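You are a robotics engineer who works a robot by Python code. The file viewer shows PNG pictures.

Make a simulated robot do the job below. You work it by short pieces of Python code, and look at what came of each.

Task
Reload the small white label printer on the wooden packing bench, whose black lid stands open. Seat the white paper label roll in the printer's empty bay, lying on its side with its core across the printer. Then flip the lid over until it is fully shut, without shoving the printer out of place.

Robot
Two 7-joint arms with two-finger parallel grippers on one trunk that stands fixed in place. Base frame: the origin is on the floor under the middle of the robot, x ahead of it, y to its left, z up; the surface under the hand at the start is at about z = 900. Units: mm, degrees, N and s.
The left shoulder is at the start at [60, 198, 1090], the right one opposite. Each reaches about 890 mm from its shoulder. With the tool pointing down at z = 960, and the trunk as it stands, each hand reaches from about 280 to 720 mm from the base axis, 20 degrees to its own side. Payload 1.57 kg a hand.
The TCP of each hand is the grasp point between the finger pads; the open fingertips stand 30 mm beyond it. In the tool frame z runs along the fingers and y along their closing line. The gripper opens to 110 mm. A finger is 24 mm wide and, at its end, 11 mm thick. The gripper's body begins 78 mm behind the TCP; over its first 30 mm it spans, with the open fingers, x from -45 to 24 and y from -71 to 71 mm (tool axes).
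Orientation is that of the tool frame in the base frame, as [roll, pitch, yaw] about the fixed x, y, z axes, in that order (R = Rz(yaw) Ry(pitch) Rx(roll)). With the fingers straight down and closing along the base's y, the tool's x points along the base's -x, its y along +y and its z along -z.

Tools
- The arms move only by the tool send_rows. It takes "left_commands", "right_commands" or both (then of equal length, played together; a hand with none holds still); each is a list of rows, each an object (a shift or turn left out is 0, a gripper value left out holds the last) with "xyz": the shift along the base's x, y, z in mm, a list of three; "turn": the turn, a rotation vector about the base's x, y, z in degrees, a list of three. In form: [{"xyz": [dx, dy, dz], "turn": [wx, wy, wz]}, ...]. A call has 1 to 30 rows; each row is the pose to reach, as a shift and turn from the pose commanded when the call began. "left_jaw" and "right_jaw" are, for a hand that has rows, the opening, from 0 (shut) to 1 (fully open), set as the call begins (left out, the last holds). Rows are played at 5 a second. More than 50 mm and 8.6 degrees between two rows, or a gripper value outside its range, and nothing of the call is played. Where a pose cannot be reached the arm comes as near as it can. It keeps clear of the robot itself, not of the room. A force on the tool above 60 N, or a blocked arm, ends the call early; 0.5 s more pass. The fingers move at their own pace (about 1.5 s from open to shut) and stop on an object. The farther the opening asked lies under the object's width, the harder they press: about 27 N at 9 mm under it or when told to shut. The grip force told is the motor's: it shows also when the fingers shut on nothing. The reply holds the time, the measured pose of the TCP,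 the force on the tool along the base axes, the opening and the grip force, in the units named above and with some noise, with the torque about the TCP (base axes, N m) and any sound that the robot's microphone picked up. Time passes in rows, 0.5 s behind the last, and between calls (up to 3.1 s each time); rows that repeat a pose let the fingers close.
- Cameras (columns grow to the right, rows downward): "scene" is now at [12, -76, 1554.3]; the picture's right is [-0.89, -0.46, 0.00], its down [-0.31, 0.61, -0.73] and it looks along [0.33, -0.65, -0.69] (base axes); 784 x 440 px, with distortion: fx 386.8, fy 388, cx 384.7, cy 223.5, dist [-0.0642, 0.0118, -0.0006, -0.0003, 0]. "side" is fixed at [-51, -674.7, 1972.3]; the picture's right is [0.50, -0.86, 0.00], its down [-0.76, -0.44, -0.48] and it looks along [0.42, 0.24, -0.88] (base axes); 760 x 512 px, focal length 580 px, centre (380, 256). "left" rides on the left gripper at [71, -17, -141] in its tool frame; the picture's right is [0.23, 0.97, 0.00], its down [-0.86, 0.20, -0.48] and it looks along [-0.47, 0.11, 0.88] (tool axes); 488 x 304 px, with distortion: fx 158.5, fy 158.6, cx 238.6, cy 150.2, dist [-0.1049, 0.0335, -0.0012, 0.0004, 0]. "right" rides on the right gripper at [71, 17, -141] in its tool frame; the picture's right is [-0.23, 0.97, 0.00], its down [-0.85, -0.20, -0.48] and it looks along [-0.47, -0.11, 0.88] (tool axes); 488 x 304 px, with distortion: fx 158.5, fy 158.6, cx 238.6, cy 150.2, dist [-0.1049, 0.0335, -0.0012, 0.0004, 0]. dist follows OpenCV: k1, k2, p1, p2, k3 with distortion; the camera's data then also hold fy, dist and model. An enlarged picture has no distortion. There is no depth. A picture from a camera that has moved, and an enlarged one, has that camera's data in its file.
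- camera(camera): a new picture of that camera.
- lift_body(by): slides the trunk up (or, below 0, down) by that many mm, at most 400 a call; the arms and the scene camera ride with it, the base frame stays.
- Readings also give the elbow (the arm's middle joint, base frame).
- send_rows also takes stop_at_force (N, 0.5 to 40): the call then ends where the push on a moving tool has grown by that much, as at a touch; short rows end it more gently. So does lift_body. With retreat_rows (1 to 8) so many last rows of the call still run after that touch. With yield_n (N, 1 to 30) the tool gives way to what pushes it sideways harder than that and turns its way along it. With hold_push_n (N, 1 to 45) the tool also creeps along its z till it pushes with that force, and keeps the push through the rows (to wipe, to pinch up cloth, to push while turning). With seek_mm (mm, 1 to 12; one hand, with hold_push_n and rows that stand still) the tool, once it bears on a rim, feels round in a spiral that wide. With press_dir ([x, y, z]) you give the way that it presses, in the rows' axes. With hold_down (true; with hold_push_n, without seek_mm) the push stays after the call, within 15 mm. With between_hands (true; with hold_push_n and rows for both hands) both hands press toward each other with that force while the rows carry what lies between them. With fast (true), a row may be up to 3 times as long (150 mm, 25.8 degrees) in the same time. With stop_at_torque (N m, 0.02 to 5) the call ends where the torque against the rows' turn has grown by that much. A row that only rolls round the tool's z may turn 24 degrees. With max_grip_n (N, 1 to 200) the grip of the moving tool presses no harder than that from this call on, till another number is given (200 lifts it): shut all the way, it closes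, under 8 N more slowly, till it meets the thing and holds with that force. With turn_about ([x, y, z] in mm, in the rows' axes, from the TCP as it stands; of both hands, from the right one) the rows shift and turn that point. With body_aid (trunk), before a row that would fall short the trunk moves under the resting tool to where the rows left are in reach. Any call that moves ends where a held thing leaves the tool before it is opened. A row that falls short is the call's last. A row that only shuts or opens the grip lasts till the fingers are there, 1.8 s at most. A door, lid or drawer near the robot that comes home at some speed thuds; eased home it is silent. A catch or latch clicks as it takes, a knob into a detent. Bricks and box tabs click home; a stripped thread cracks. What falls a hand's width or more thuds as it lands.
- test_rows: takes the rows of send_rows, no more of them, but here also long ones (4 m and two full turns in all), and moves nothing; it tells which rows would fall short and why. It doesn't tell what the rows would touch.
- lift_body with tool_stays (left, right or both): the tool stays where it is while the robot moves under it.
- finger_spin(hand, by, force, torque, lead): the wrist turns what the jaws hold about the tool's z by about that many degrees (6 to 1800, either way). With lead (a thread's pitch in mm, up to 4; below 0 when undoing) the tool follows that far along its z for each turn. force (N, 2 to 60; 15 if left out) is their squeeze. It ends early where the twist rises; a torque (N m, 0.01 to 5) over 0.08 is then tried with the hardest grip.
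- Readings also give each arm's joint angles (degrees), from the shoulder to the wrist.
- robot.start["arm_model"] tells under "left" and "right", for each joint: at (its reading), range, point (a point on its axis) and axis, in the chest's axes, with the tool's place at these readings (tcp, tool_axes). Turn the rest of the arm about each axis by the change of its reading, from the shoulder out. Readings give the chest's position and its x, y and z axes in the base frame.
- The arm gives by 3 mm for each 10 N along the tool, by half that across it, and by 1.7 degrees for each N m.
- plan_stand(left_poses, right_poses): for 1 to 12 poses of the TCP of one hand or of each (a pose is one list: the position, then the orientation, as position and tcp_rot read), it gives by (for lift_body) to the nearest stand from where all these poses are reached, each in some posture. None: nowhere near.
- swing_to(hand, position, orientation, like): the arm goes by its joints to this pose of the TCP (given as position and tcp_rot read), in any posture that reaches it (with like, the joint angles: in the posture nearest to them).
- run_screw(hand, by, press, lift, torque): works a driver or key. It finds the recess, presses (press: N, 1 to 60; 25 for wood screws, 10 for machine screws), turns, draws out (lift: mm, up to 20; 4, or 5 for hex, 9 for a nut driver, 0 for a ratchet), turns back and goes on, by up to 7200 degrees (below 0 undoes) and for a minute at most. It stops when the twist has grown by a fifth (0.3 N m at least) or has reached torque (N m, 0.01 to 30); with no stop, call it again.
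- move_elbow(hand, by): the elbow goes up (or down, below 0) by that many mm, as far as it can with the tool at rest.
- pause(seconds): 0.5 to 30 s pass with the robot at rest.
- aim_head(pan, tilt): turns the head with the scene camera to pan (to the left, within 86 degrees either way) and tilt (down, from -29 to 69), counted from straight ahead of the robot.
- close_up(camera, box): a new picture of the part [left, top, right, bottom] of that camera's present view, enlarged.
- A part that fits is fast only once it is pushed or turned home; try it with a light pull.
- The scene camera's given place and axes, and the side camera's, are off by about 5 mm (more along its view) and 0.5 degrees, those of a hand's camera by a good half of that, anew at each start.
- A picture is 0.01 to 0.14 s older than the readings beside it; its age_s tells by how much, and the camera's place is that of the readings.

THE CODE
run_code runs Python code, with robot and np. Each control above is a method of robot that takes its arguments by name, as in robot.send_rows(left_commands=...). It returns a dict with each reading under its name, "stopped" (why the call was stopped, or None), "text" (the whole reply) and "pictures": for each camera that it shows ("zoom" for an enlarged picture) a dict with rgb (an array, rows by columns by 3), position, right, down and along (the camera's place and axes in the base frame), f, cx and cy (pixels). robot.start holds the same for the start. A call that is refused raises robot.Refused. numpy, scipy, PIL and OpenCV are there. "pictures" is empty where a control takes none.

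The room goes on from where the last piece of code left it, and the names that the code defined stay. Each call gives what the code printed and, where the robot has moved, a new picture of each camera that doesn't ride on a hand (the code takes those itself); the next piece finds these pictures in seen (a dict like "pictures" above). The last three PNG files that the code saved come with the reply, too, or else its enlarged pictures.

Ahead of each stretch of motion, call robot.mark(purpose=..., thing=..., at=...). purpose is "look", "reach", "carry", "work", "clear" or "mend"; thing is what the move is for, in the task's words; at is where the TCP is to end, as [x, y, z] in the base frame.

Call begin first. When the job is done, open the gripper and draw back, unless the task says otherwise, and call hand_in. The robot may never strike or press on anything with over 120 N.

Request:
begin()

```text
The code runs in /workdir/runs/start0.
time_s: 0.0
left_position: [549.1, 199.2, 1084.1]
left_tcp_rot: [179.9, 0.0, 180.0]
left_ft_force: [0.5, 0.2, 0.0]
left_torque: [-0.01, -0.03, -0.02]
left_finger_gap: 110.1
left_grip_force: 0.1
left_joint angles: [-29.5, 26.3, -28.0, 79.1, -8.2, 78.8, 5.6]
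left_elbow: [211.4, 226.9, 1358.4]
right_position: [548.3, -198.2, 1085.1]
right_tcp_rot: [180.0, -0.1, -180.0]
right_ft_force: [-0.1, 0.0, 0.0]
right_torque: [-0.05, -0.01, 0.01]
right_finger_gap: 109.9
right_grip_force: 0.0
right_joint angles: [-10.6, 24.1, -1.3, 79.0, -19.5, 80.7, 13.1]
right_elbow: [214.4, -264.8, 1352.6]
trunk travel left (down, up): [-538.0, 52.0]
chest position: [2.5, -0.7, 1089.3]
chest axes: [[1.0, 0.0, -0.002], [0.0, 1.0, 0.0001], [0.002, -0.0001, 1.0]]
head pan, tilt: [-62.8, 43.2]
at 0 s; pictures: scene, side
```

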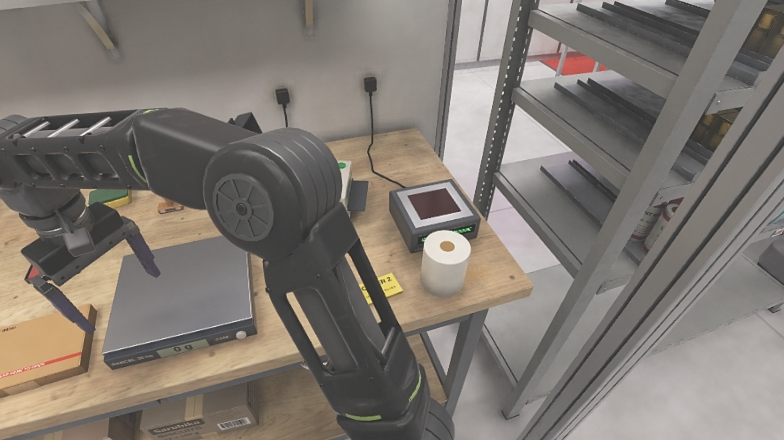

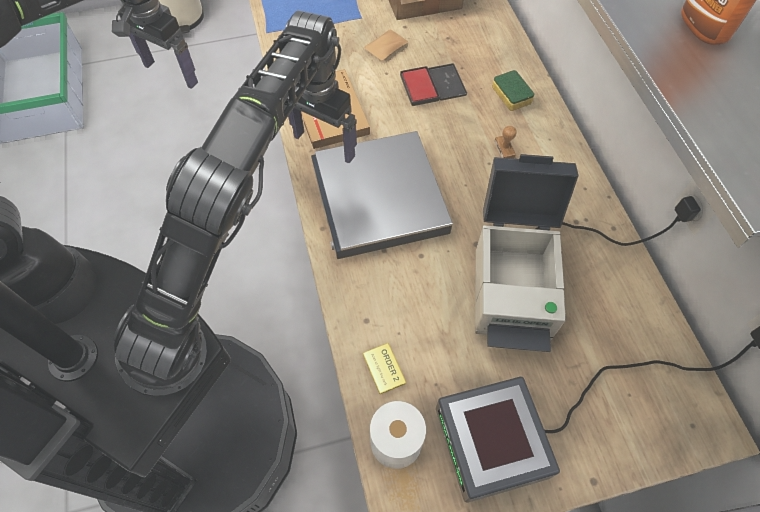

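```python
import numpy as np, cv2
from PIL import Image
print(robot.start.keys())
print(robot.start['arm_model'])
for k,v in robot.start['pictures'].items():
    print(k,{a:b for a,b in v.items() if a!='rgb'})
z1=robot.close_up(camera='side',box=[440,140,620,360])
z2=robot.close_up(camera='side',box=[340,370,460,490])
z3=robot.close_up(camera='scene',box=[380,190,520,310])
for z in (z1,z2,z3):
    print({a:b for a,b in z['pictures']['zoom'].items() if a!='rgb'}, z['pictures']['zoom']['rgb'].shape)
```

```text
dict_keys(['stopped', 'text', 'time_s', 'left_position', 'left_tcp_rot', 'left_ft_force', 'left_torque', 'left_finger_gap', 'left_grip_force', 'left_joint angles', 'left_elbow', 'right_position', 'right_tcp_rot', 'right_ft_force', 'right_torque', 'right_finger_gap', 'right_grip_force', 'right_joint angles', 'right_elbow', 'trunk travel left (down, up)', 'chest position', 'chest axes', 'head pan, tilt', 'pictures', 'arm_model'])
{'left': {'at': [-29.47, 26.31, -27.96, 79.06, -8.2, 78.77, 5.59], 'range': [[-129.0, 129.0], [-84.0, 118.0], [-147.0, 147.0], [2.0, 147.0], [-164.0, 164.0], [-81.0, 81.0], [-172.0, 172.0]], 'point': [[58.2, 143.5, -150.2], [57.9, 198.5, 0.3], [93.3, 208.0, 85.1], [209.4, 225.9, 269.5], [321.4, 220.2, 284.1], [543.9, 198.5, 240.5], [544.2, 198.5, 170.5]], 'axis': [[-0.0018, 0.343, 0.9394], [0.4926, 0.8178, -0.2976], [-0.3841, -0.1026, -0.9176], [0.0688, 0.9879, -0.1393], [-0.9769, 0.0951, 0.1914], [0.097, 0.9953, 0.0007], [-0.0035, -0.0004, 1.0]], 'slides': [False, False, False, False, False, False, False], 'tcp': [544.8, 198.6, -2.5], 'tool_axes': [[-1.0, -0.0004, -0.0035], [-0.0004, 1.0, 0.0004], [0.0035, 0.0004, -1.0]]}, 'right': {'at': [-10.56, 24.14, -1.34, 79.01, -19.5, 80.72, 13.14], 'range': [[-129.0, 129.0], [-84.0, 118.0], [-147.0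, 147.0], [2.0, 147.0], [-164.0, 164.0], [-81.0, 81.0], [-172.0, 172.0]], 'point': [[58.2, -143.4, -150.2], [57.9, -198.3, 0.4], [94.9, -220.7, 82.0], [213.7, -263.0, 260.5], [324.8, -249.5, 277.2], [543.8, -198.4, 241.1], [544.0, -198.4, 171.1]], 'axis': [[0.0018, 0.3428, -0.9394], [-0.1839, 0.9235, 0.3366], [0.4004, -0.2424, 0.8837], [-0.1628, 0.9302, 0.3289], [0.9616, 0.2243, -0.1584], [-0.2273, 0.9738, -0.0007], [0.003, 0.0, -1.0]], 'slides': [False, False, False, False, False, False, False], 'tcp': [544.5, -198.4, -1.9], 'tool_axes': [[-1.0, 0.0001, -0.003], [0.0001, 1.0, 0.0], [0.003, 0.0, -1.0]]}}
scene {'position': array([  12. ,  -76. , 1554.3]), 'right': array([-0.8895, -0.457 ,  0.0017]), 'down': array([-0.3145,  0.6093, -0.7279]), 'along': array([ 0.3316, -0.648 , -0.6856]), 'f': 386.8, 'cx': 384.7, 'cy': 223.5, 'fy': 388.0, 'dist': array([-0.0642,  0.0118, -0.0006, -0.0003,  0.    ]), 'model': 'radial', 'age_s': 0.095}
right {'position': array([ 478.1, -181.9, 1226. ]), 'right': array([2.258e-01, 9.741e-01, 1.000e-04]), 'down': array([ 0.8554, -0.1984,  0.4787]), 'along': array([ 0.4663, -0.108 , -0.878 ]), 'f': 158.5, 'cx': 238.6, 'cy': 150.2, 'fy': 158.6, 'dist': array([-0.1049,  0.0335, -0.0012,  0.0004,  0.    ]), 'model': 'radial', 'age_s': 0.095}
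left {'position': array([ 478.2,  181. , 1224.5]), 'right': array([-0.2267,  0.974 ,  0.0013]), 'down': array([0.8556, 0.1986, 0.478 ]), 'along': array([ 0.4652,  0.1095, -0.8784]), 'f': 158.5, 'cx': 238.6, 'cy': 150.2, 'fy': 158.6, 'dist': array([-0.1049,  0.0335, -0.0012,  0.0004,  0.    ]), 'model': 'radial', 'age_s': 0.091}
side {'position': array([ -51. , -674.7, 1972.3]), 'right': array([ 0.5039, -0.8637,  0.    ]), 'down': array([-0.7564, -0.4413, -0.4828]), 'along': array([ 0.417 ,  0.2433, -0.8757]), 'f': 579.8, 'cx': 380.0, 'cy': 256.0, 'age_s': 0.082}
{'position': array([ -51. , -674.7, 1972.3]), 'right': array([ 0.5039, -0.8637,  0.    ]), 'down': array([-0.7564, -0.4413, -0.4828]), 'along': array([ 0.417 ,  0.2433, -0.8757]), 'f': 1349.3, 'cx': 30.9, 'cy': 270.0, 'age_s': 0.082} (512, 760, 3)
{'position': array([ -51. , -674.7, 1972.3]), 'right': array([ 0.5039, -0.8637,  0.    ]), 'down': array([-0.7564, -0.4413, -0.4828]), 'along': array([ 0.417 ,  0.2433, -0.8757]), 'f': 2473.7, 'cx': 294.7, 'cy': -486.4, 'age_s': 0.082} (512, 760, 3)
{'position': array([  12. ,  -76. , 1554.3]), 'right': array([-0.8895, -0.457 ,  0.0017]), 'down': array([-0.3145,  0.6093, -0.7279]), 'along': array([ 0.3316, -0.648 , -0.6856]), 'f': 1417.8, 'cx': 149.6, 'cy': 123.4, 'age_s': 0.095} (443, 784, 3)
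at 0 s; pictures: 002_zoom.png, 003_zoom.png, 004_zoom.png
```

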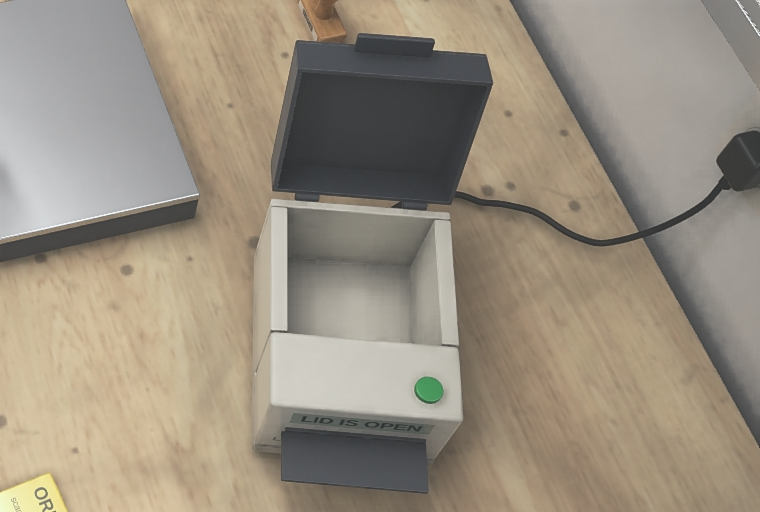

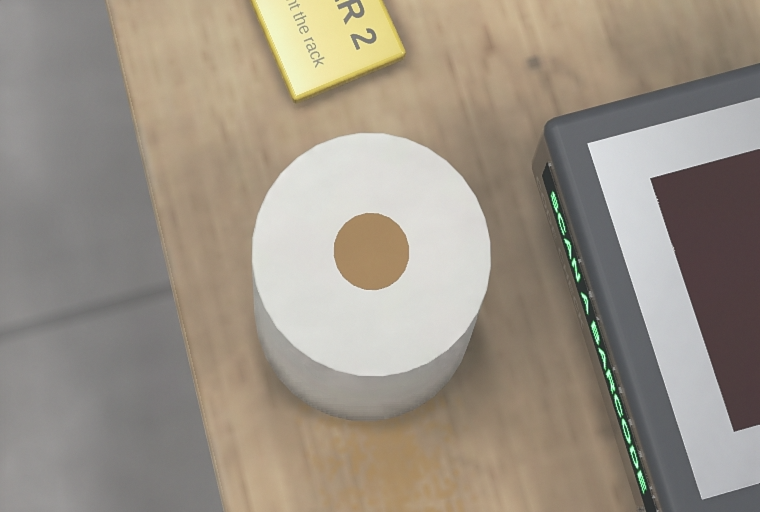

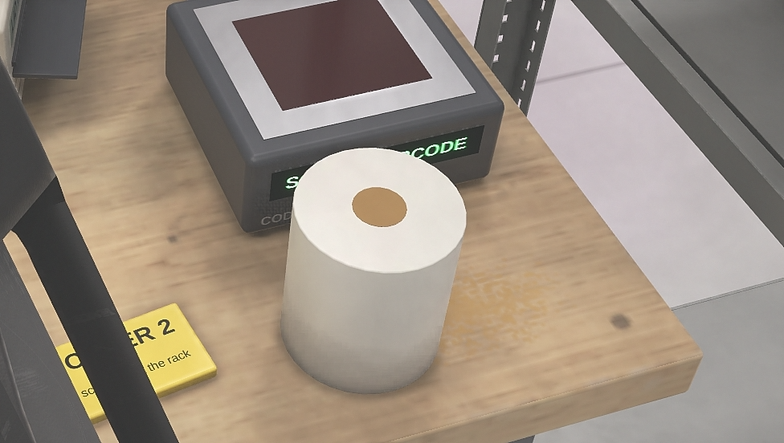

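```python
def ray(c,u,v):
    x=(u-c['cx'])/c['f']; y=(v-c['cy'])/c.get('fy',c['f'])
    if c.get('dist') is not None:
        K=np.array([[c['f'],0,c['cx']],[0,c.get('fy',c['f']),c['cy']],[0,0,1]])
        p=cv2.undistortPointsIter(np.array([[[u,v]]],float),K,np.array(c['dist'],float),None,None,(3,100,1e-9))
        x,y=p[0,0]
    d=np.array(c['right'])*x+np.array(c['down'])*y+np.array(c['along'])
    return np.array(c['position'],float),d/np.linalg.norm(d)
def onz(c,u,v,z):
    o,d=ray(c,u,v); return o+d*(z-o[2])/d[2]
def tri(*obs):
    A=np.zeros((3,3));b=np.zeros(3);rs=[]
    for c,u,v in obs:
        o,d=ray(c,u,v);M=np.eye(3)-np.outer(d,d);A+=M;b+=M@o;rs.append((o,M))
    p=np.linalg.solve(A,b)
    return p,[round(float(np.linalg.norm(M@(p-o))),1) for o,M in rs]
def proj(c,p):
    q=np.array(p,float)-c['position']
    x=q@c['right']/(q@c['along']);y=q@c['down']/(q@c['along'])
    if c.get('dist') is not None:
        k1,k2,p1,p2,k3=c['dist'];r=x*x+y*y;s=1+k1*r+k2*r*r+k3*r**3
        x,y=x*s+2*p1*x*y+p2*(r+2*x*x),y*s+p1*(r+2*y*y)+2*p2*x*y
    return np.array([c['cx']+c['f']*x,c['cy']+c.get('fy',c['f'])*y])
np.set_printoptions(precision=1,suppress=True)
Z1,Z2,Z3=[z['pictures']['zoom'] for z in (z1,z2,z3)]
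S0=robot.start['pictures']['scene'];D0=robot.start['pictures']['side']
print('roll top',tri((Z2,371.5,251.5),(Z3,379.5,206.5)))
print('note corner',tri((Z2,297,100),(Z3,216,373)),tri((Z2,405,54),(Z3,177,304)))
print('scanner glass',tri((Z2,651,178),(Z3,282,110)))
print('scale corner',tri((D0,336,250),(S0,254,320)))
for n in ('left','right'):
    Image.fromarray(robot.start['pictures'][n]['rgb']).resize((976,608)).save(n+'0.png')
z4=robot.close_up(camera='scene',box=[300,130,420,230]);Z4=z4['pictures']['zoom']
Image.fromarray(Z4['rgb']).save('z4.png')
```

```text
roll top (array([ 142.4, -594.3, 1005. ]), [2.9, 2.9])
note corner (array([ 202.9, -526.1,  903.3]), [3.1, 3.1]) (array([ 243.2, -557.5,  907.9]), [3.2, 3.2])
scanner glass (array([ 231. , -674.6,  971.7]), [2.9, 2.9])
scale corner (array([ 398.3, -309.3,  954.8]), [2.3, 2.3])
at 0 s; pictures: left0.png, right0.png, z4.png
```

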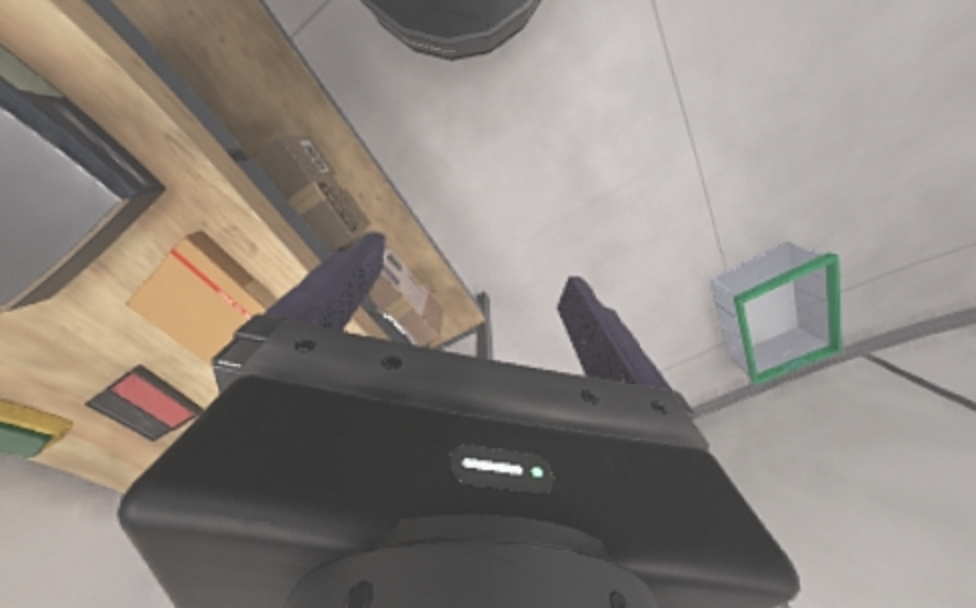

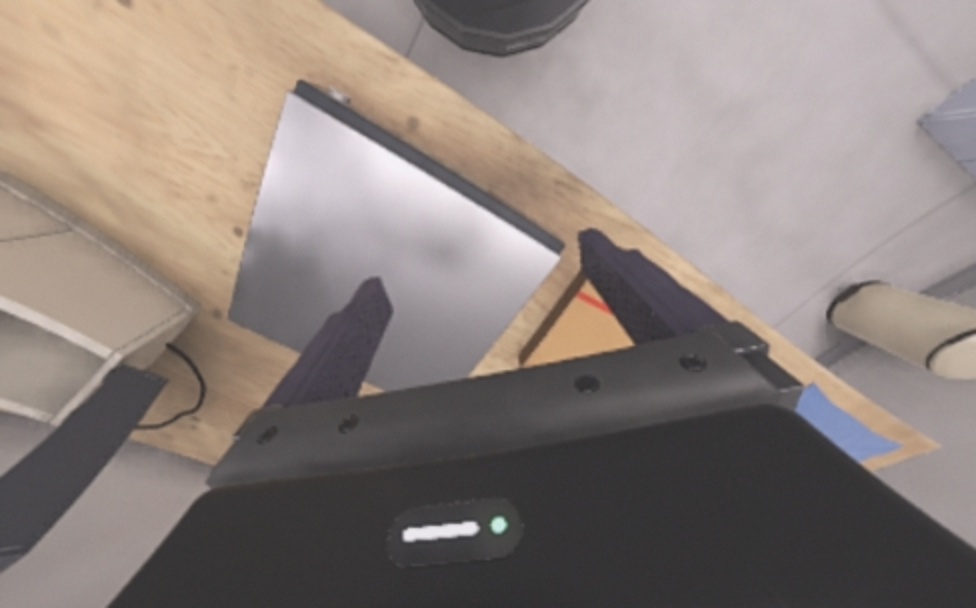

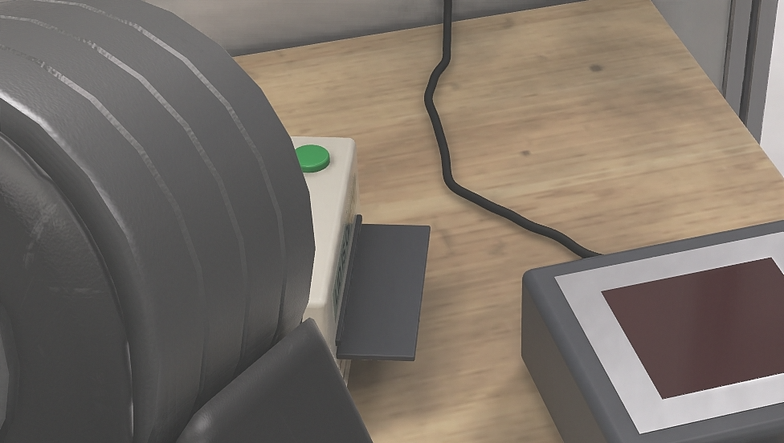

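```python
print('button',tri((Z1,429,389),(Z4,311,155)))
print('tray',tri((Z1,428,491),(Z4,430,226)),tri((Z1,281,480),(Z4,414,357)))
Z5=robot.close_up(camera='side',box=[455,210,590,300])['pictures']['zoom']
Z6=robot.close_up(camera='side',box=[465,145,600,235])['pictures']['zoom']
Z7=robot.close_up(camera='side',box=[455,270,590,360])['pictures']['zoom']
```

```text
button (array([ 467.9, -728.1, 1011. ]), [3.1, 3.1])
tray (array([ 414.5, -763.6,  957. ]), [3.6, 3.6]) (array([ 365.7, -659.6,  956.6]), [2.6, 2.6])
at 0 s; pictures: 006_zoom.png, 007_zoom.png, 008_zoom.png
```

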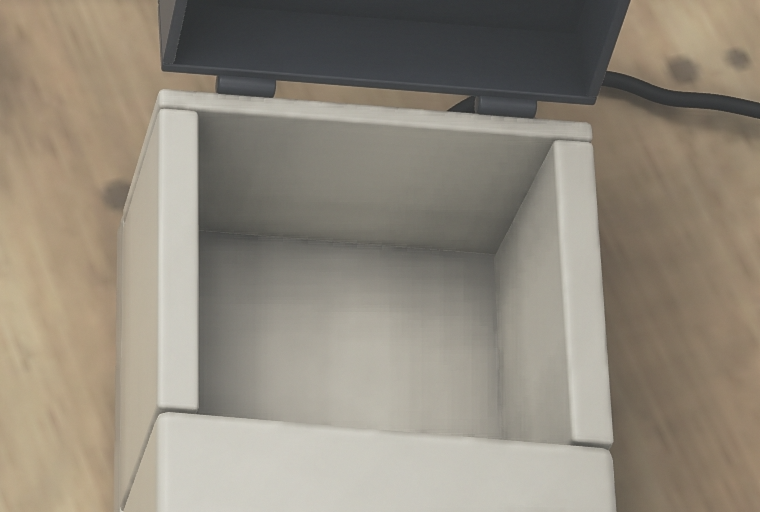

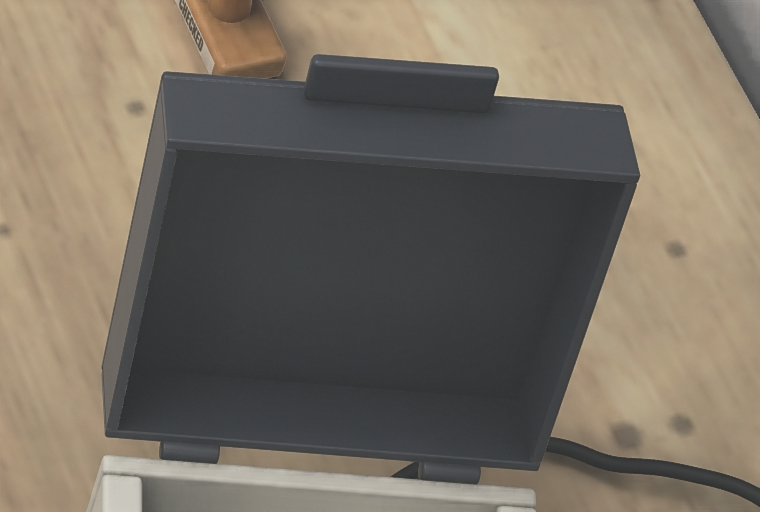

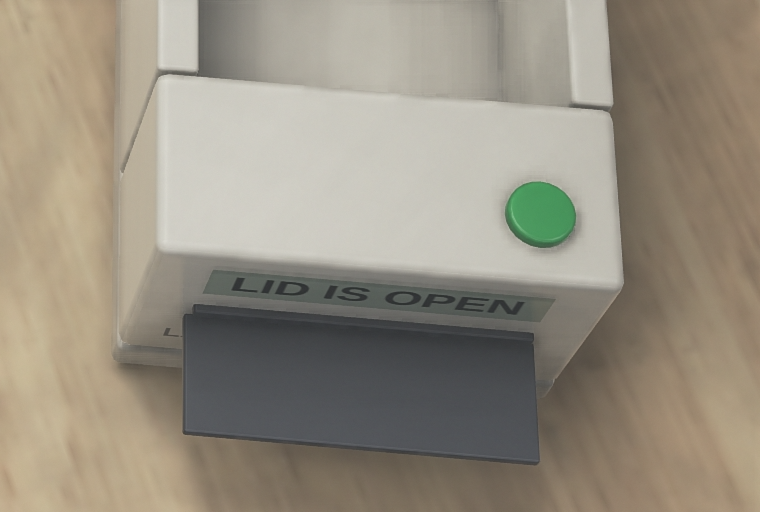

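```python
for z in (1000,1006):
    print(z)
    P={n:onz(Z5,*uv,z) for n,uv in dict(rearL=(160,91),rearR=(592,123),inRL=(198,111),inRR=(555,140),inFL=(198,412),inFR=(570,444),fL=(158,411),fR=(613,447)).items()}
    P['frontL']=onz(Z7,157,250,z);P['frontR']=onz(Z7,624,286,z)
    for k,v in P.items():print(k,v)
    for a,b in (('rearL','rearR'),('inRL','inRR'),('inFL','inFR'),('frontL','frontR'),('inFL','inRL'),('inFR','inRR'),('frontL','rearL'),('frontR','rearR')):
        d=P[b]-P[a];print(a,b,round(np.linalg.norm(d),1),round(np.degrees(np.arctan2(d[1],d[0])),1))
def zat(c,u,v,xy):
    o,d=ray(c,u,v);t=((np.array(xy[:2])-o[:2])@d[:2])/(d[:2]@d[:2]);p=o+t*d;return p,np.linalg.norm(p[:2]-xy[:2])
print('floor',zat(Z5,495,253,P['inRR']))
print('bottom',zat(Z7,114,358,P['frontL']))
# roll
for uv in ((252,252),(491,252),(371,133),(371,376)):print(onz(Z2,*uv,1005))
for uv in ((293,200),(467,213),(376,148),(380,272)):print(onz(Z3,*uv,1005))
print(onz(Z3,358,393,903),onz(Z2,366,421,903))
print('knots',tri((Z2,533,62),(Z3,172,239)))
```

```text
1000
rearL [ 573.7 -546.3 1000. ]
rearR [ 637.6 -681.9 1000. ]
inRL [ 572.9 -561.3 1000. ]
inRR [ 624.7 -673.4 1000. ]
inFL [ 466.5 -611.  1000. ]
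inFR [ 517.6 -722.  1000. ]
fL [ 460.1 -599.4 1000. ]
fR [ 523.7 -734.7 1000. ]
frontL [ 402.4 -626.4 1000. ]
frontR [ 466.5 -761.  1000. ]
rearL rearR 149.9 -64.8
inRL inRR 123.5 -65.2
inFL inFR 122.2 -65.3
frontL frontR 149.2 -64.5
inFL inRL 117.5 25.0
inFR inRR 117.6 24.4
frontL rearL 189.1 25.0
frontR rearR 188.5 24.8
1006
rearL [ 569.8 -547.1 1006. ]
rearR [ 633.4 -681.9 1006. ]
inRL [ 569.1 -562.  1006. ]
inRR [ 620.5 -673.4 1006. ]
inFL [ 463.3 -611.4 1006. ]
inFR [ 514.1 -721.7 1006. ]
fL [ 457.  -599.8 1006. ]
fR [ 520.2 -734.3 1006. ]
frontL [ 399.6 -626.7 1006. ]
frontR [ 463.3 -760.5 1006. ]
rearL rearR 149.0 -64.8
inRL inRR 122.7 -65.2
inFL inFR 121.5 -65.3
frontL frontR 148.2 -64.5
inFL inRL 116.8 25.0
inFR inRR 116.8 24.4
frontL rearL 187.9 25.0
frontR rearR 187.4 24.8
floor (array([ 620.5, -672.6,  924.9]), np.float64(0.7996140947038296))
bottom (array([ 399.6, -626.5,  911.4]), np.float64(0.17179861759101786))
[ 122.1 -554.7 1005. ]
[ 168.3 -633.9 1005. ]
[ 185.  -571.7 1005. ]
[ 105.4 -616.5 1005. ]
[ 182.3 -577.2 1005. ]
[  96.6 -610.7 1005. ]
[ 156.9 -635.1 1005. ]
[ 123.1 -550.9 1005. ]
[ 123.5 -549.8  903. ] [ 105.5 -617.3  903. ]
knots (array([ 270.8, -607.2,  901.4]), [2.7, 2.7])
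at 0 s; pictures: none, as the robot has not moved
```

```python
a=np.radians(24.9);U=np.array([np.cos(a),np.sin(a),0]);V=np.array([-np.sin(a),np.cos(a),0]);W=np.array([0,0,1.])
C=(P['inRL']+P['inRR']+P['inFL']+P['inFR'])/4;print(C)
def loc(p):d=np.array(p)-C;return np.array([d@U,d@V,p[2]])
def glob(u,v,z):p=C+u*U+v*V;p=p.copy();p[2]=z;return p
def onv(c,u,v,vv):
    o,d=ray(c,u,v);t=(vv-(o-C)@V)/(d@V);return o+t*d
def onu(c,u,v,uu):
    o,d=ray(c,u,v);t=(uu-(o-C)@U)/(d@U);return o+t*d
print('cam',loc(D0['position']))
for nm,l,r in (('low',(105,436),(540,470)),('up',(167,147),(638,181)),('top',(162,72),(624,106))):
    for z in ((1005,1010,1015,1020) if nm=='low' else (1110,1120,1130,1140)):
        A=loc(onz(Z6,*l,z));B=loc(onz(Z6,*r,z));print(nm,A,B,round(A[1]-B[1],1))
print('table edge',onz(D0,368,512,901),onz(D0,250,0,901), onz(S0,532,289,901),onz(D0,758,454,901))
G1=robot.close_up(camera='scene',box=[0,200,190,345])['pictures']['zoom']
G2=robot.close_up(camera='side',box=[95,0,225,95])['pictures']['zoom']
G3=robot.close_up(camera='right',box=[0,70,140,304])['pictures']['zoom']
```

```text
[ 541.7 -642.1 1006. ]
cam [-551.4  220.  1972.3]
low [  74.8   73.8 1005. ] [  75.   -76.9 1005. ] 150.7
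low [  71.6   74.6 1010. ] [  71.7  -75.3 1010. ] 149.9
low [  68.4   75.3 1015. ] [  68.5  -73.8 1015. ] 149.1
low [  65.1   76.1 1020. ] [  65.3  -72.3 1020. ] 148.3
up [ 121.2   70.3 1110. ] [ 121.7  -82.7 1110. ] 153.0
up [ 113.4   72.  1120. ] [ 113.9  -79.2 1120. ] 151.2
up [ 105.6   73.7 1130. ] [ 106.1  -75.7 1130. ] 149.4
up [  97.8   75.5 1140. ] [  98.3  -72.2 1140. ] 147.7
top [ 152.2   71.9 1110. ] [ 152.2  -80.3 1110. ] 152.2
top [ 144.    73.6 1120. ] [ 144.1  -76.8 1120. ] 150.4
top [ 135.9   75.3 1130. ] [ 135.9  -73.3 1130. ] 148.6
top [ 127.7   77.  1140. ] [ 127.7  -69.8 1140. ] 146.9
table edge [  20.4 -609.4  901. ] [980.6 346.9 901. ] [ -40.4 -657.2  901. ] [  450.6 -1159.1   901. ]
at 0 s; pictures: 009_zoom.png, 010_zoom.png, 011_zoom.png
```

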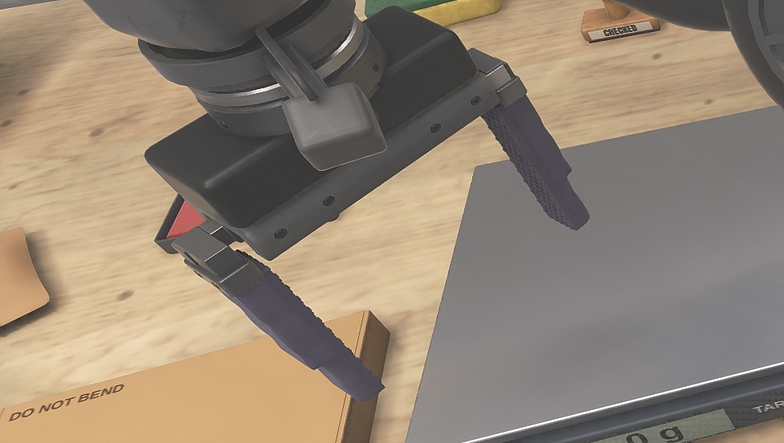

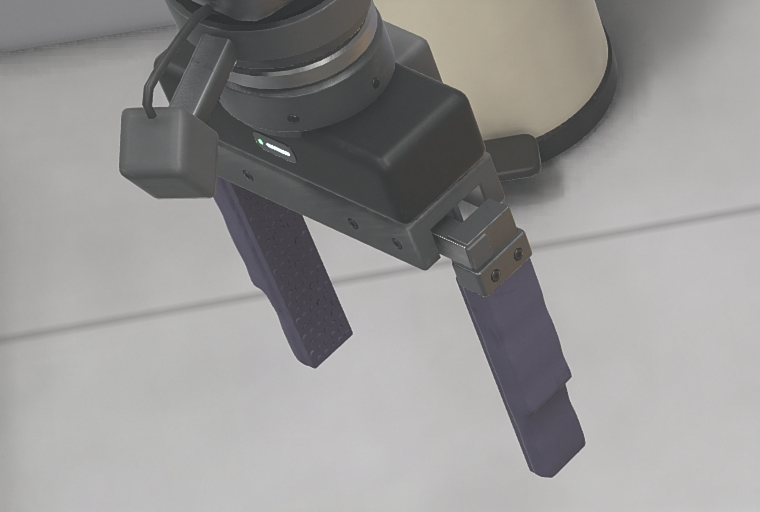

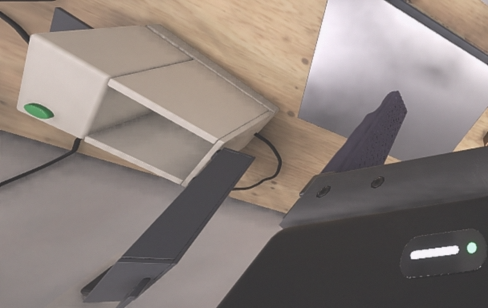

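```python
def onx(c,u,v,x):
    o,d=ray(c,u,v); return o+d*(x-o[0])/d[0]
for uv in ((232,182),(315,367),(216,187),(238,245),(253,283),(272,302),(283,335),(297,359)):
    print(uv,onx(G2,*uv,537)-robot.start['left_position'])
for uv in ((459,285),(531,470),(478,296),(526,414)):
    print(uv,onx(G2,*uv,537)-robot.start['left_position'])
print()
for uv in ((497,113),(577,230),(525,97),(548,135),(571,171),(567,178),(589,213),(584,227)):
    print(uv,onx(G1,*uv,536.5)-robot.start['right_position'])
G4=robot.close_up(camera='scene',box=[110,220,175,285])['pictures']['zoom']
G5=robot.close_up(camera='right',box=[0,150,100,300])['pictures']['zoom']
Image.fromarray(G4['rgb']).save('g4.png')
Image.fromarray(G3['rgb']).resize((488*3,304*3),Image.BICUBIC).save('g3.png')
```

```text
(232, 182) [-12.1  59.9  62.6]
(315, 367) [-12.1  60.9 -30.2]
(216, 187) [-12.1  71.6  55.2]
(238, 245) [-12.1  74.8  25.9]
(253, 283) [-12.1  76.6   6.1]
(272, 302) [-12.1  69.8  -0.4]
(283, 335) [-12.1  72.7 -18.8]
(297, 359) [-12.1  70.7 -30.6]
(459, 285) [-12.1 -52.   63.1]
(531, 470) [-12.1 -51.6 -30.8]
(478, 296) [-12.1 -60.6  61.8]
(526, 414) [-12.1 -62.    4. ]

(497, 113) [-11.8 -57.9  62.1]
(577, 230) [-11.8 -59.3 -34.3]
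(525, 97) [-11.8 -73.3  60.2]
(548, 135) [-11.8 -73.   31.7]
(571, 171) [-11.8 -73.2   2.3]
(567, 178) [-11.8 -69.5   0.2]
(589, 213) [-11.8 -69.5 -30.2]
(584, 227) [-11.8 -63.2 -36. ]
at 0 s; pictures: g4.png, g3.png
```

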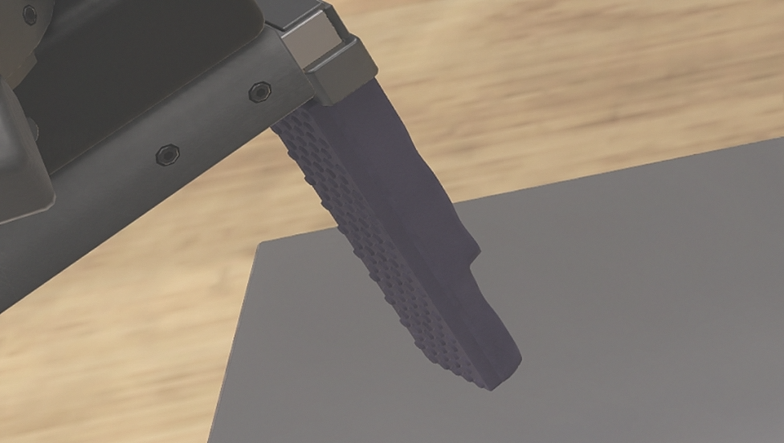

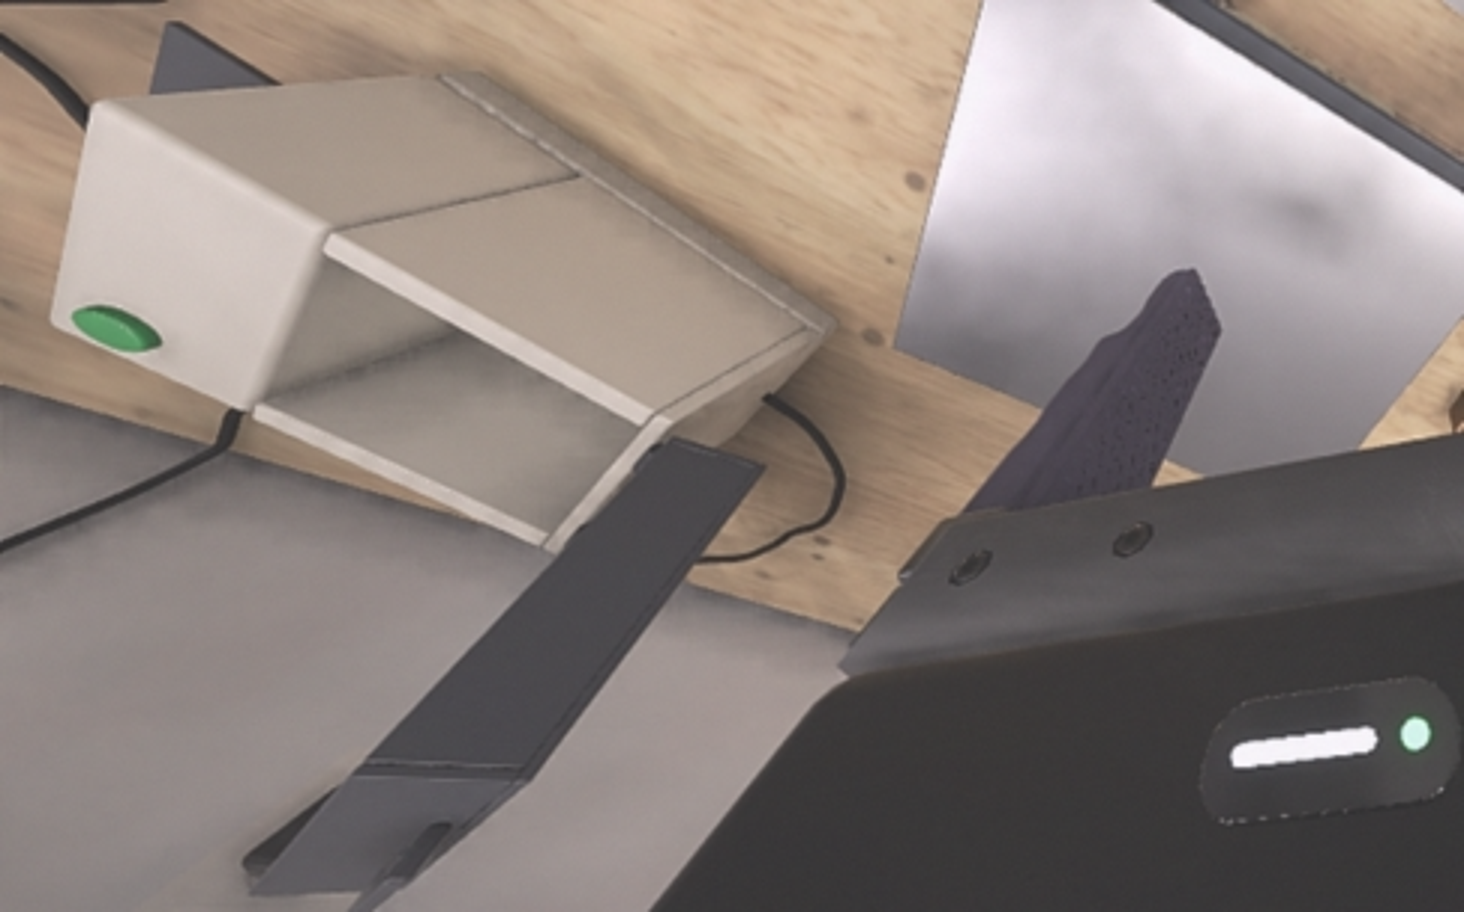

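```python
g=lambda u,v:(G3,(u-1)/3,(v-1)/3)
for nm,o1,o2 in (('button',(Z7,541,211),g(113,331)),('frontL',(Z7,157,250),g(95,102)),('frontR',(Z7,624,286),g(51,322)),('fL',(Z5,158,411),g(328,232)),('fR',(Z5,613,447),g(250,412)),('rearL',(Z5,160,91),g(669,423)),
  ('lidlowL',(Z6,105,436),g(672,437)),('lidupL',(Z6,167,143),g(355,775)),('lidtopL',(Z6,162,72),g(528,782)),('lidupR',(Z6,638,178),g(250,895)),('lidbackL',(Z6,102,368),g(765,466)),('botFL',(Z7,114,358),g(482,72))):
    p,e=tri(o1,o2);print(nm,p,loc(p),e)
```

```text
button [ 473.5 -728.  1014.4] [ -98.1  -49.2 1014.4] [3.4, 3.4]
frontL [ 402.3 -628.2 1009.9] [-120.6   71.4 1009.9] [4.3, 4.3]
frontR [ 464.5 -760.8 1009.9] [-120.   -75.2 1009.9] [2.9, 2.9]
fL [ 459.  -600.9 1009.7] [ -57.7   72.2 1009.7] [3.7, 3.7]
fR [ 521.1 -734.5 1009.4] [ -57.6  -75.1 1009.4] [2.5, 2.5]
rearL [ 570.8 -547.6 1009.5] [  66.2   73.5 1009.5] [2.7, 2.7]
lidlowL [ 576.  -544.9 1014.2] [  72.    73.7 1014.2] [2.9, 2.9]
lidupL [ 606.3 -530.6 1137.5] [ 105.5   74.  1137.5] [3.4, 3.4]
lidtopL [ 637.8 -515.5 1128.7] [ 140.4   74.4 1128.7] [2.7, 2.7]
lidupR [ 668.7 -665.1 1137.7] [ 105.5  -74.3 1137.7] [3.4, 3.4]
lidbackL [ 607.3 -530.4 1004.7] [ 106.5   73.8 1004.7] [2.8, 2.8]
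botFL [ 403.2 -627.7  910.6] [-119.5   71.4  910.6] [3.3, 3.3]
at 0 s; pictures: none, as the robot has not moved
```

```python
from scipy.spatial.transform import Rotation as Rot, Slerp
def Rrpy(r):return Rot.from_euler('xyz',r,degrees=True).as_matrix()
def rpy(R):return Rot.from_matrix(R).as_euler('xyz',degrees=True)
def rv(R):return Rot.from_matrix(R).as_rotvec(degrees=True)
def Rv(v):return Rot.from_rotvec(np.array(v,float),degrees=True).as_matrix()
def frame(x,z):return np.column_stack([x,np.cross(z,x),z])
def Rpick(yaw,phi):
    h=np.array([np.cos(np.radians(yaw)),np.sin(np.radians(yaw)),0]);c,s=np.cos(np.radians(phi)),np.sin(np.radians(phi))
    return frame(h*s+W*c,h*c-W*s)
def Rplace(phi):
    c,s=np.cos(np.radians(phi)),np.sin(np.radians(phi))
    return frame(V*c-W*s,-W*c-V*s)
AM=robot.start['arm_model']['right']
def fk(q,chest=np.array(robot.start['chest position']),ax=np.array(robot.start['chest axes'])):
    R=np.eye(3);t=np.zeros(3);pts=[]
    for i in range(7):
        p=np.array(AM['point'][i]);pts.append(R@p+t)
        Ri=Rv(np.array(AM['axis'][i])*(q[i]-AM['at'][i]));t=R@(p-Ri@p)+t;R=R@Ri
    B=ax.T
    return B@(R@AM['tcp']+t)+chest,B@R@np.array(AM['tool_axes']).T,[B@p+chest for p in pts]
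from scipy.optimize import least_squares
lo,hi=np.array(AM['range']).T
def ik(p,R,q0):
    def f(q):
        a,b,_=fk(q);return np.r_[a-p,3*rv(b@R.T),0.03*(q-q0),0.5*((q-(lo+hi)/2)/((hi-lo)/2))**5]
    r=least_squares(f,np.clip(q0,lo+.1,hi-.1),bounds=(lo,hi));return r.x,np.linalg.norm(r.fun[:6])
q0=np.array(robot.start['right_joint angles']);p0=np.array(robot.start['right_position']);R0=Rrpy(robot.start['right_tcp_rot'])
roll=np.array([142.4,-594.3,953])
def row(p,R,pc,Rc):return {'xyz':[float(x) for x in p-pc],'turn':[float(x) for x in rv(R@Rc.T)]}
for yaw in (-90,-110,-130):
  for phi in (20,30):
    R1=Rpick(yaw,phi);p1=roll-22*R1[:,2];R2=Rplace(phi);p2=glob(0,0,990)-22*R2[:,2]
    q=q0
    for t in np.linspace(0.1,1,10):q,e=ik(p0+(p1-p0)*t,Rv(rv(R1@R0.T)*t)@R0,q)
    q2,e2=ik(p2,R2,q0)
    print(yaw,phi,q,round(e,1),fk(q)[2][3],'|',q2,round(e2,1),np.linalg.norm(rv(R1@R0.T)).round(),np.linalg.norm(rv(R2@R1.T)).round())
    r=robot.test_rows(right_commands=[row(p,R,p0,R0) for p,R in ((p1-80*R1[:,2],R1),(p1,R1),(p1+100*W,R1),(p2+100*W,R2),(p2,R2))])
    print(r['text'])
print('scanner',onz(D0,437,398,968),onz(D0,468,498,968),onz(D0,523,377,968))
```

```text
-90 20 [ -18.5   19.5  -69.1  147.  -117.    60.2  -13.2] 57.7 [ 180.3 -292.6 1359.7] | [ 21.   32.8 -20.6  61.  -16.   58.3  32.8] 0.0 109.0 162.0
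right hand would fall short: row 1, 2, 3, 4 (row 1: joint 4 at its end (1 is at the shoulder); short by 141.0 mm and 30.0 degrees; another posture of the arm reaches the last pose; with body_aid the robot looks for a place from which the rows are in reach)
-90 30 [  -7.4  -23.6  -56.1  147.  -114.    63.4  -55.6] 46.8 [ -39.6 -339.  1347.4] | [ 11.9  27.1 -27.9  76.5 -26.   42.9  43.3] 0.0 104.0 162.0
right hand would fall short: row 1, 2, 3, 4 (row 1: joint 4 at its end (1 is at the shoulder); short by 132.0 mm and 27.0 degrees; another posture of the arm reaches the last pose; with body_aid the robot looks for a place from which the rows are in reach)
-110 20 [ -31.8   35.1  -79.9  147.  -100.7   48.7   -7.8] 10.1 [ 233.9 -222.4 1345.4] | [ 21.   32.8 -20.6  61.  -16.   58.3  32.8] 0.0 96.0 149.0
right hand would fall short: row 1, 2, 3 (row 1: joint 6 at its end (1 is at the shoulder); short by 446.0 mm and 87.0 degrees; another posture of the arm reaches the last pose; with body_aid the robot looks for a place from which the rows are in reach)
-110 30 [ -18.2   -7.8  -62.6  147.  -106.7   71.4  -31.4] 7.5 [  46.4 -340.4 1365.1] | [ 11.9  27.1 -27.9  76.5 -26.   42.9  43.3] 0.0 90.0 149.0
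right hand would fall short: row 1, 2, 3 (row 1: joint 4 at its end (1 is at the shoulder); short by 42.0 mm and 8.0 degrees; another posture of the arm reaches the last pose; with body_aid the robot looks for a place from which the rows are in reach)
-130 20 [-30.5  60.3 -84.8 133.7 -48.8  34.4 -40.4] 0.0 [ 310.4 -150.9 1266.4] | [ 21.   32.8 -20.6  61.  -16.   58.3  32.8] 0.0 84.0 135.0
right hand would fall short: row 1, 2, 3, 4 (row 1: joint 6 at its end (1 is at the shoulder); short by 452.0 mm and 79.0 degrees; another posture of the arm reaches the last pose; with body_aid the robot looks for a place from which the rows are in reach)
-130 30 [-34.   32.6 -85.4 134.2 -66.3  46.  -36.7] 0.0 [ 220.1 -227.  1353.8] | [ 11.9  27.1 -27.9  76.5 -26.   42.9  43.3] 0.0 77.0 135.0
right hand would fall short: row 1 (row 1: joint 6 at its end (1 is at the shoulder); short by 443.0 mm and 70.0 degrees; another posture of the arm reaches the last pose; with body_aid the robot looks for a place from which the rows are in reach)
scanner [ 233.2 -623.9  968. ] [ 114.7 -741.8  968. ] [ 343.4 -738.3  968. ]
at 0 s; pictures: scene, side
```

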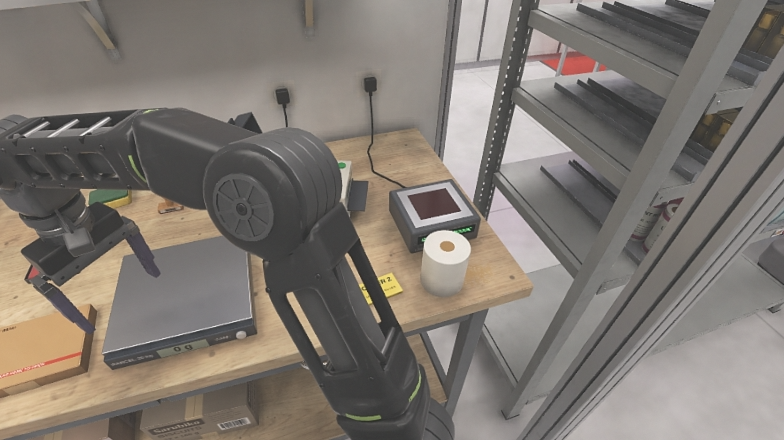

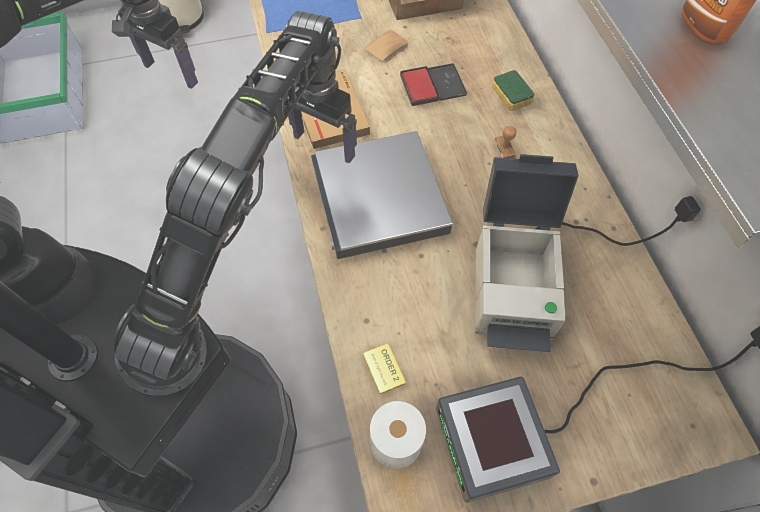

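```python
from scipy.interpolate import CubicSpline, PchipInterpolator
from scipy.spatial.transform import RotationSpline
def path(keys,dmm=40,ddeg=7,ease=True,n=None):
    ps=np.array([k[0] for k in keys]);Rs=Rot.from_matrix(np.array([k[1] for k in keys]))
    d=[max(np.linalg.norm(ps[i+1]-ps[i])/dmm,np.degrees((Rs[i+1]*Rs[i].inv()).magnitude())/ddeg,1e-3) for i in range(len(ps)-1)]
    s=np.r_[0,np.cumsum(d)]
    if n is None:n=max(2,int(np.ceil(s[-1]))+(2 if ease else 0))
    w=np.ones(n)
    if ease and n>=5:w[0]=w[-1]=.35;w[1]=w[-2]=.75
    t=np.clip(np.cumsum(w)/w.sum()*s[-1],0,s[-1])
    f=CubicSpline(s,ps,bc_type='natural');gR=RotationSpline(s,Rs) if len(keys)>2 else Slerp(s,Rs)
    return [(f(x),gR(x).as_matrix()) for x in t]
def rows(poses,pc,Rc):return [row(p,R,pc,Rc) for p,R in poses]
def steps(poses,pc,Rc):
    a=[(pc,Rc)]+list(poses)
    return len(poses),max(np.linalg.norm(a[i+1][0]-a[i][0]) for i in range(len(poses))).round(1),max(np.linalg.norm(rv(a[i+1][1]@a[i][1].T)) for i in range(len(poses))).round(1)
def mid(Ra,Rb,t):return Rv(rv(Rb@Ra.T)*t)@Ra
for yaw in (-135,-142):
  for phi in (20,25,30):
    R1=Rpick(yaw,phi);p1=roll-22*R1[:,2];R2=Rplace(phi);p2=glob(0,0,990)-22*R2[:,2]
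    pre=p1-75*R1[:,2]
    A=path([(p0,R0),((p0+pre)/2+np.array([15,-15,20]),mid(R0,R1,.55)),(pre,R1)],n=10)
    B=path([(p1,R1),(p1+[15,5,70],R1),(np.array([340,-590,1100.]),mid(R1,R2,.5)),(p2+95*W,R2)],n=14)
    al=A+[(p1,R1)]+B+[(p2,R2)]
    q=q0;Q=[]
    for p,R in al:q,e=ik(p,R,q);Q.append(np.r_[q,e])
    Q=np.array(Q);print(yaw,phi,Q[10],Q.min(0),Q.max(0))
    print(robot.test_rows(right_commands=rows(al,p0,R0))['text'])
```

```text
-135 20 [-28.6  69.3 -87.7 129.2 -27.2  34.3 -57.7   0. ] [ -56.5   28.2 -104.    45.   -29.5   34.3  -70.6    0. ] [  6.9  69.3 -38.2 129.3  11.3  81.   19.8  24.4]
right hand would fall short: row 1, 2, 3, 4, 5, 6, 7, 8, 9, 10, 11, 12, 13, 14, 15, 16, 17, 18, 19, 20, 21, 22 (row 1: joint 6 at its end (1 is at the shoulder); short by 5.0 mm and 1.0 degrees; another posture of the arm reaches the last pose; with body_aid the robot looks for a place from which the rows are in reach)
-135 25 [-29.9  63.5 -90.  129.8 -27.6  33.5 -61.1   0. ] [ -56.9   27.4 -106.3   56.5  -29.2   33.5  -73.5    0. ] [ -7.5  63.5 -35.8 129.8  37.8  81.    9.6  21.1]
right hand would fall short: row 2, 3, 4, 5, 6, 7, 8, 9, 10, 11, 12, 13, 14, 15, 16, 17 (row 2: joint 6 at its end (1 is at the shoulder); short by 33.0 mm and 7.0 degrees; another posture of the arm reaches the last pose; with body_aid the robot looks for a place from which the rows are in reach)
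-135 30 [-31.4  57.  -92.3 130.1 -28.8  33.4 -63.8   0. ] [ -57.4   26.5 -108.7   65.6  -29.6   33.4  -75.8    0. ] [-13.6  57.  -32.1 130.1  39.9  81.    7.8  18.2]
right hand would fall short: row 2, 3, 4, 5, 6, 7, 8, 9, 10, 11 (row 2: joint 6 at its end (1 is at the shoulder); short by 44.0 mm and 8.0 degrees; another posture of the arm reaches the last pose; with body_aid the robot looks for a place from which the rows are in reach)
-142 20 [-24.6  71.6 -88.3 122.9 -16.7  41.4 -65.2   0. ] [ -55.    28.4 -103.8   45.   -19.7   41.4  -75.3    0. ] [  7.4  71.6 -39.3 122.9   9.7  81.   20.4  29.2]
right hand would fall short: row 1, 2, 3, 4, 5, 6, 7, 8, 9, 10, 11, 12, 13, 14, 15, 16, 17, 18, 19, 20, 21, 22 (row 1: joint 6 at its end (1 is at the shoulder); short by 6.0 mm and 1.0 degrees; another posture of the arm reaches the last pose; with body_aid the robot looks for a place from which the rows are in reach)
-142 25 [-25.8  65.9 -89.9 123.6 -17.4  40.4 -67.6   0. ] [ -55.5   27.7 -105.3   56.5  -19.9   40.4  -77.1    0. ] [ -6.7  65.9 -36.9 123.6  29.2  81.   12.9  26. ]
right hand would fall short: row 1, 2, 3, 4, 5, 6, 7, 8, 9, 10, 11, 12, 13, 14, 15, 16, 17, 18, 19 (row 1: joint 6 at its end (1 is at the shoulder); short by 5.0 mm and 1.0 degrees; another posture of the arm reaches the last pose; with body_aid the robot looks for a place from which the rows are in reach)
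-142 30 [-27.1  59.9 -91.6 124.2 -18.4  39.9 -69.7   0. ] [ -56.    26.7 -107.    65.6  -20.4   39.9  -78.7    0. ] [-13.8  59.9 -33.2 124.2  43.2  81.    6.5  22.9]
right hand would fall short: row 2, 3, 4, 5, 6, 7, 8, 9, 10, 11, 12, 13, 14, 15, 16, 17 (row 2: joint 6 at its end (1 is at the shoulder); short by 34.0 mm and 6.0 degrees; another posture of the arm reaches the last pose; with body_aid the robot looks for a place from which the rows are in reach)
at 0 s; pictures: scene, side
```

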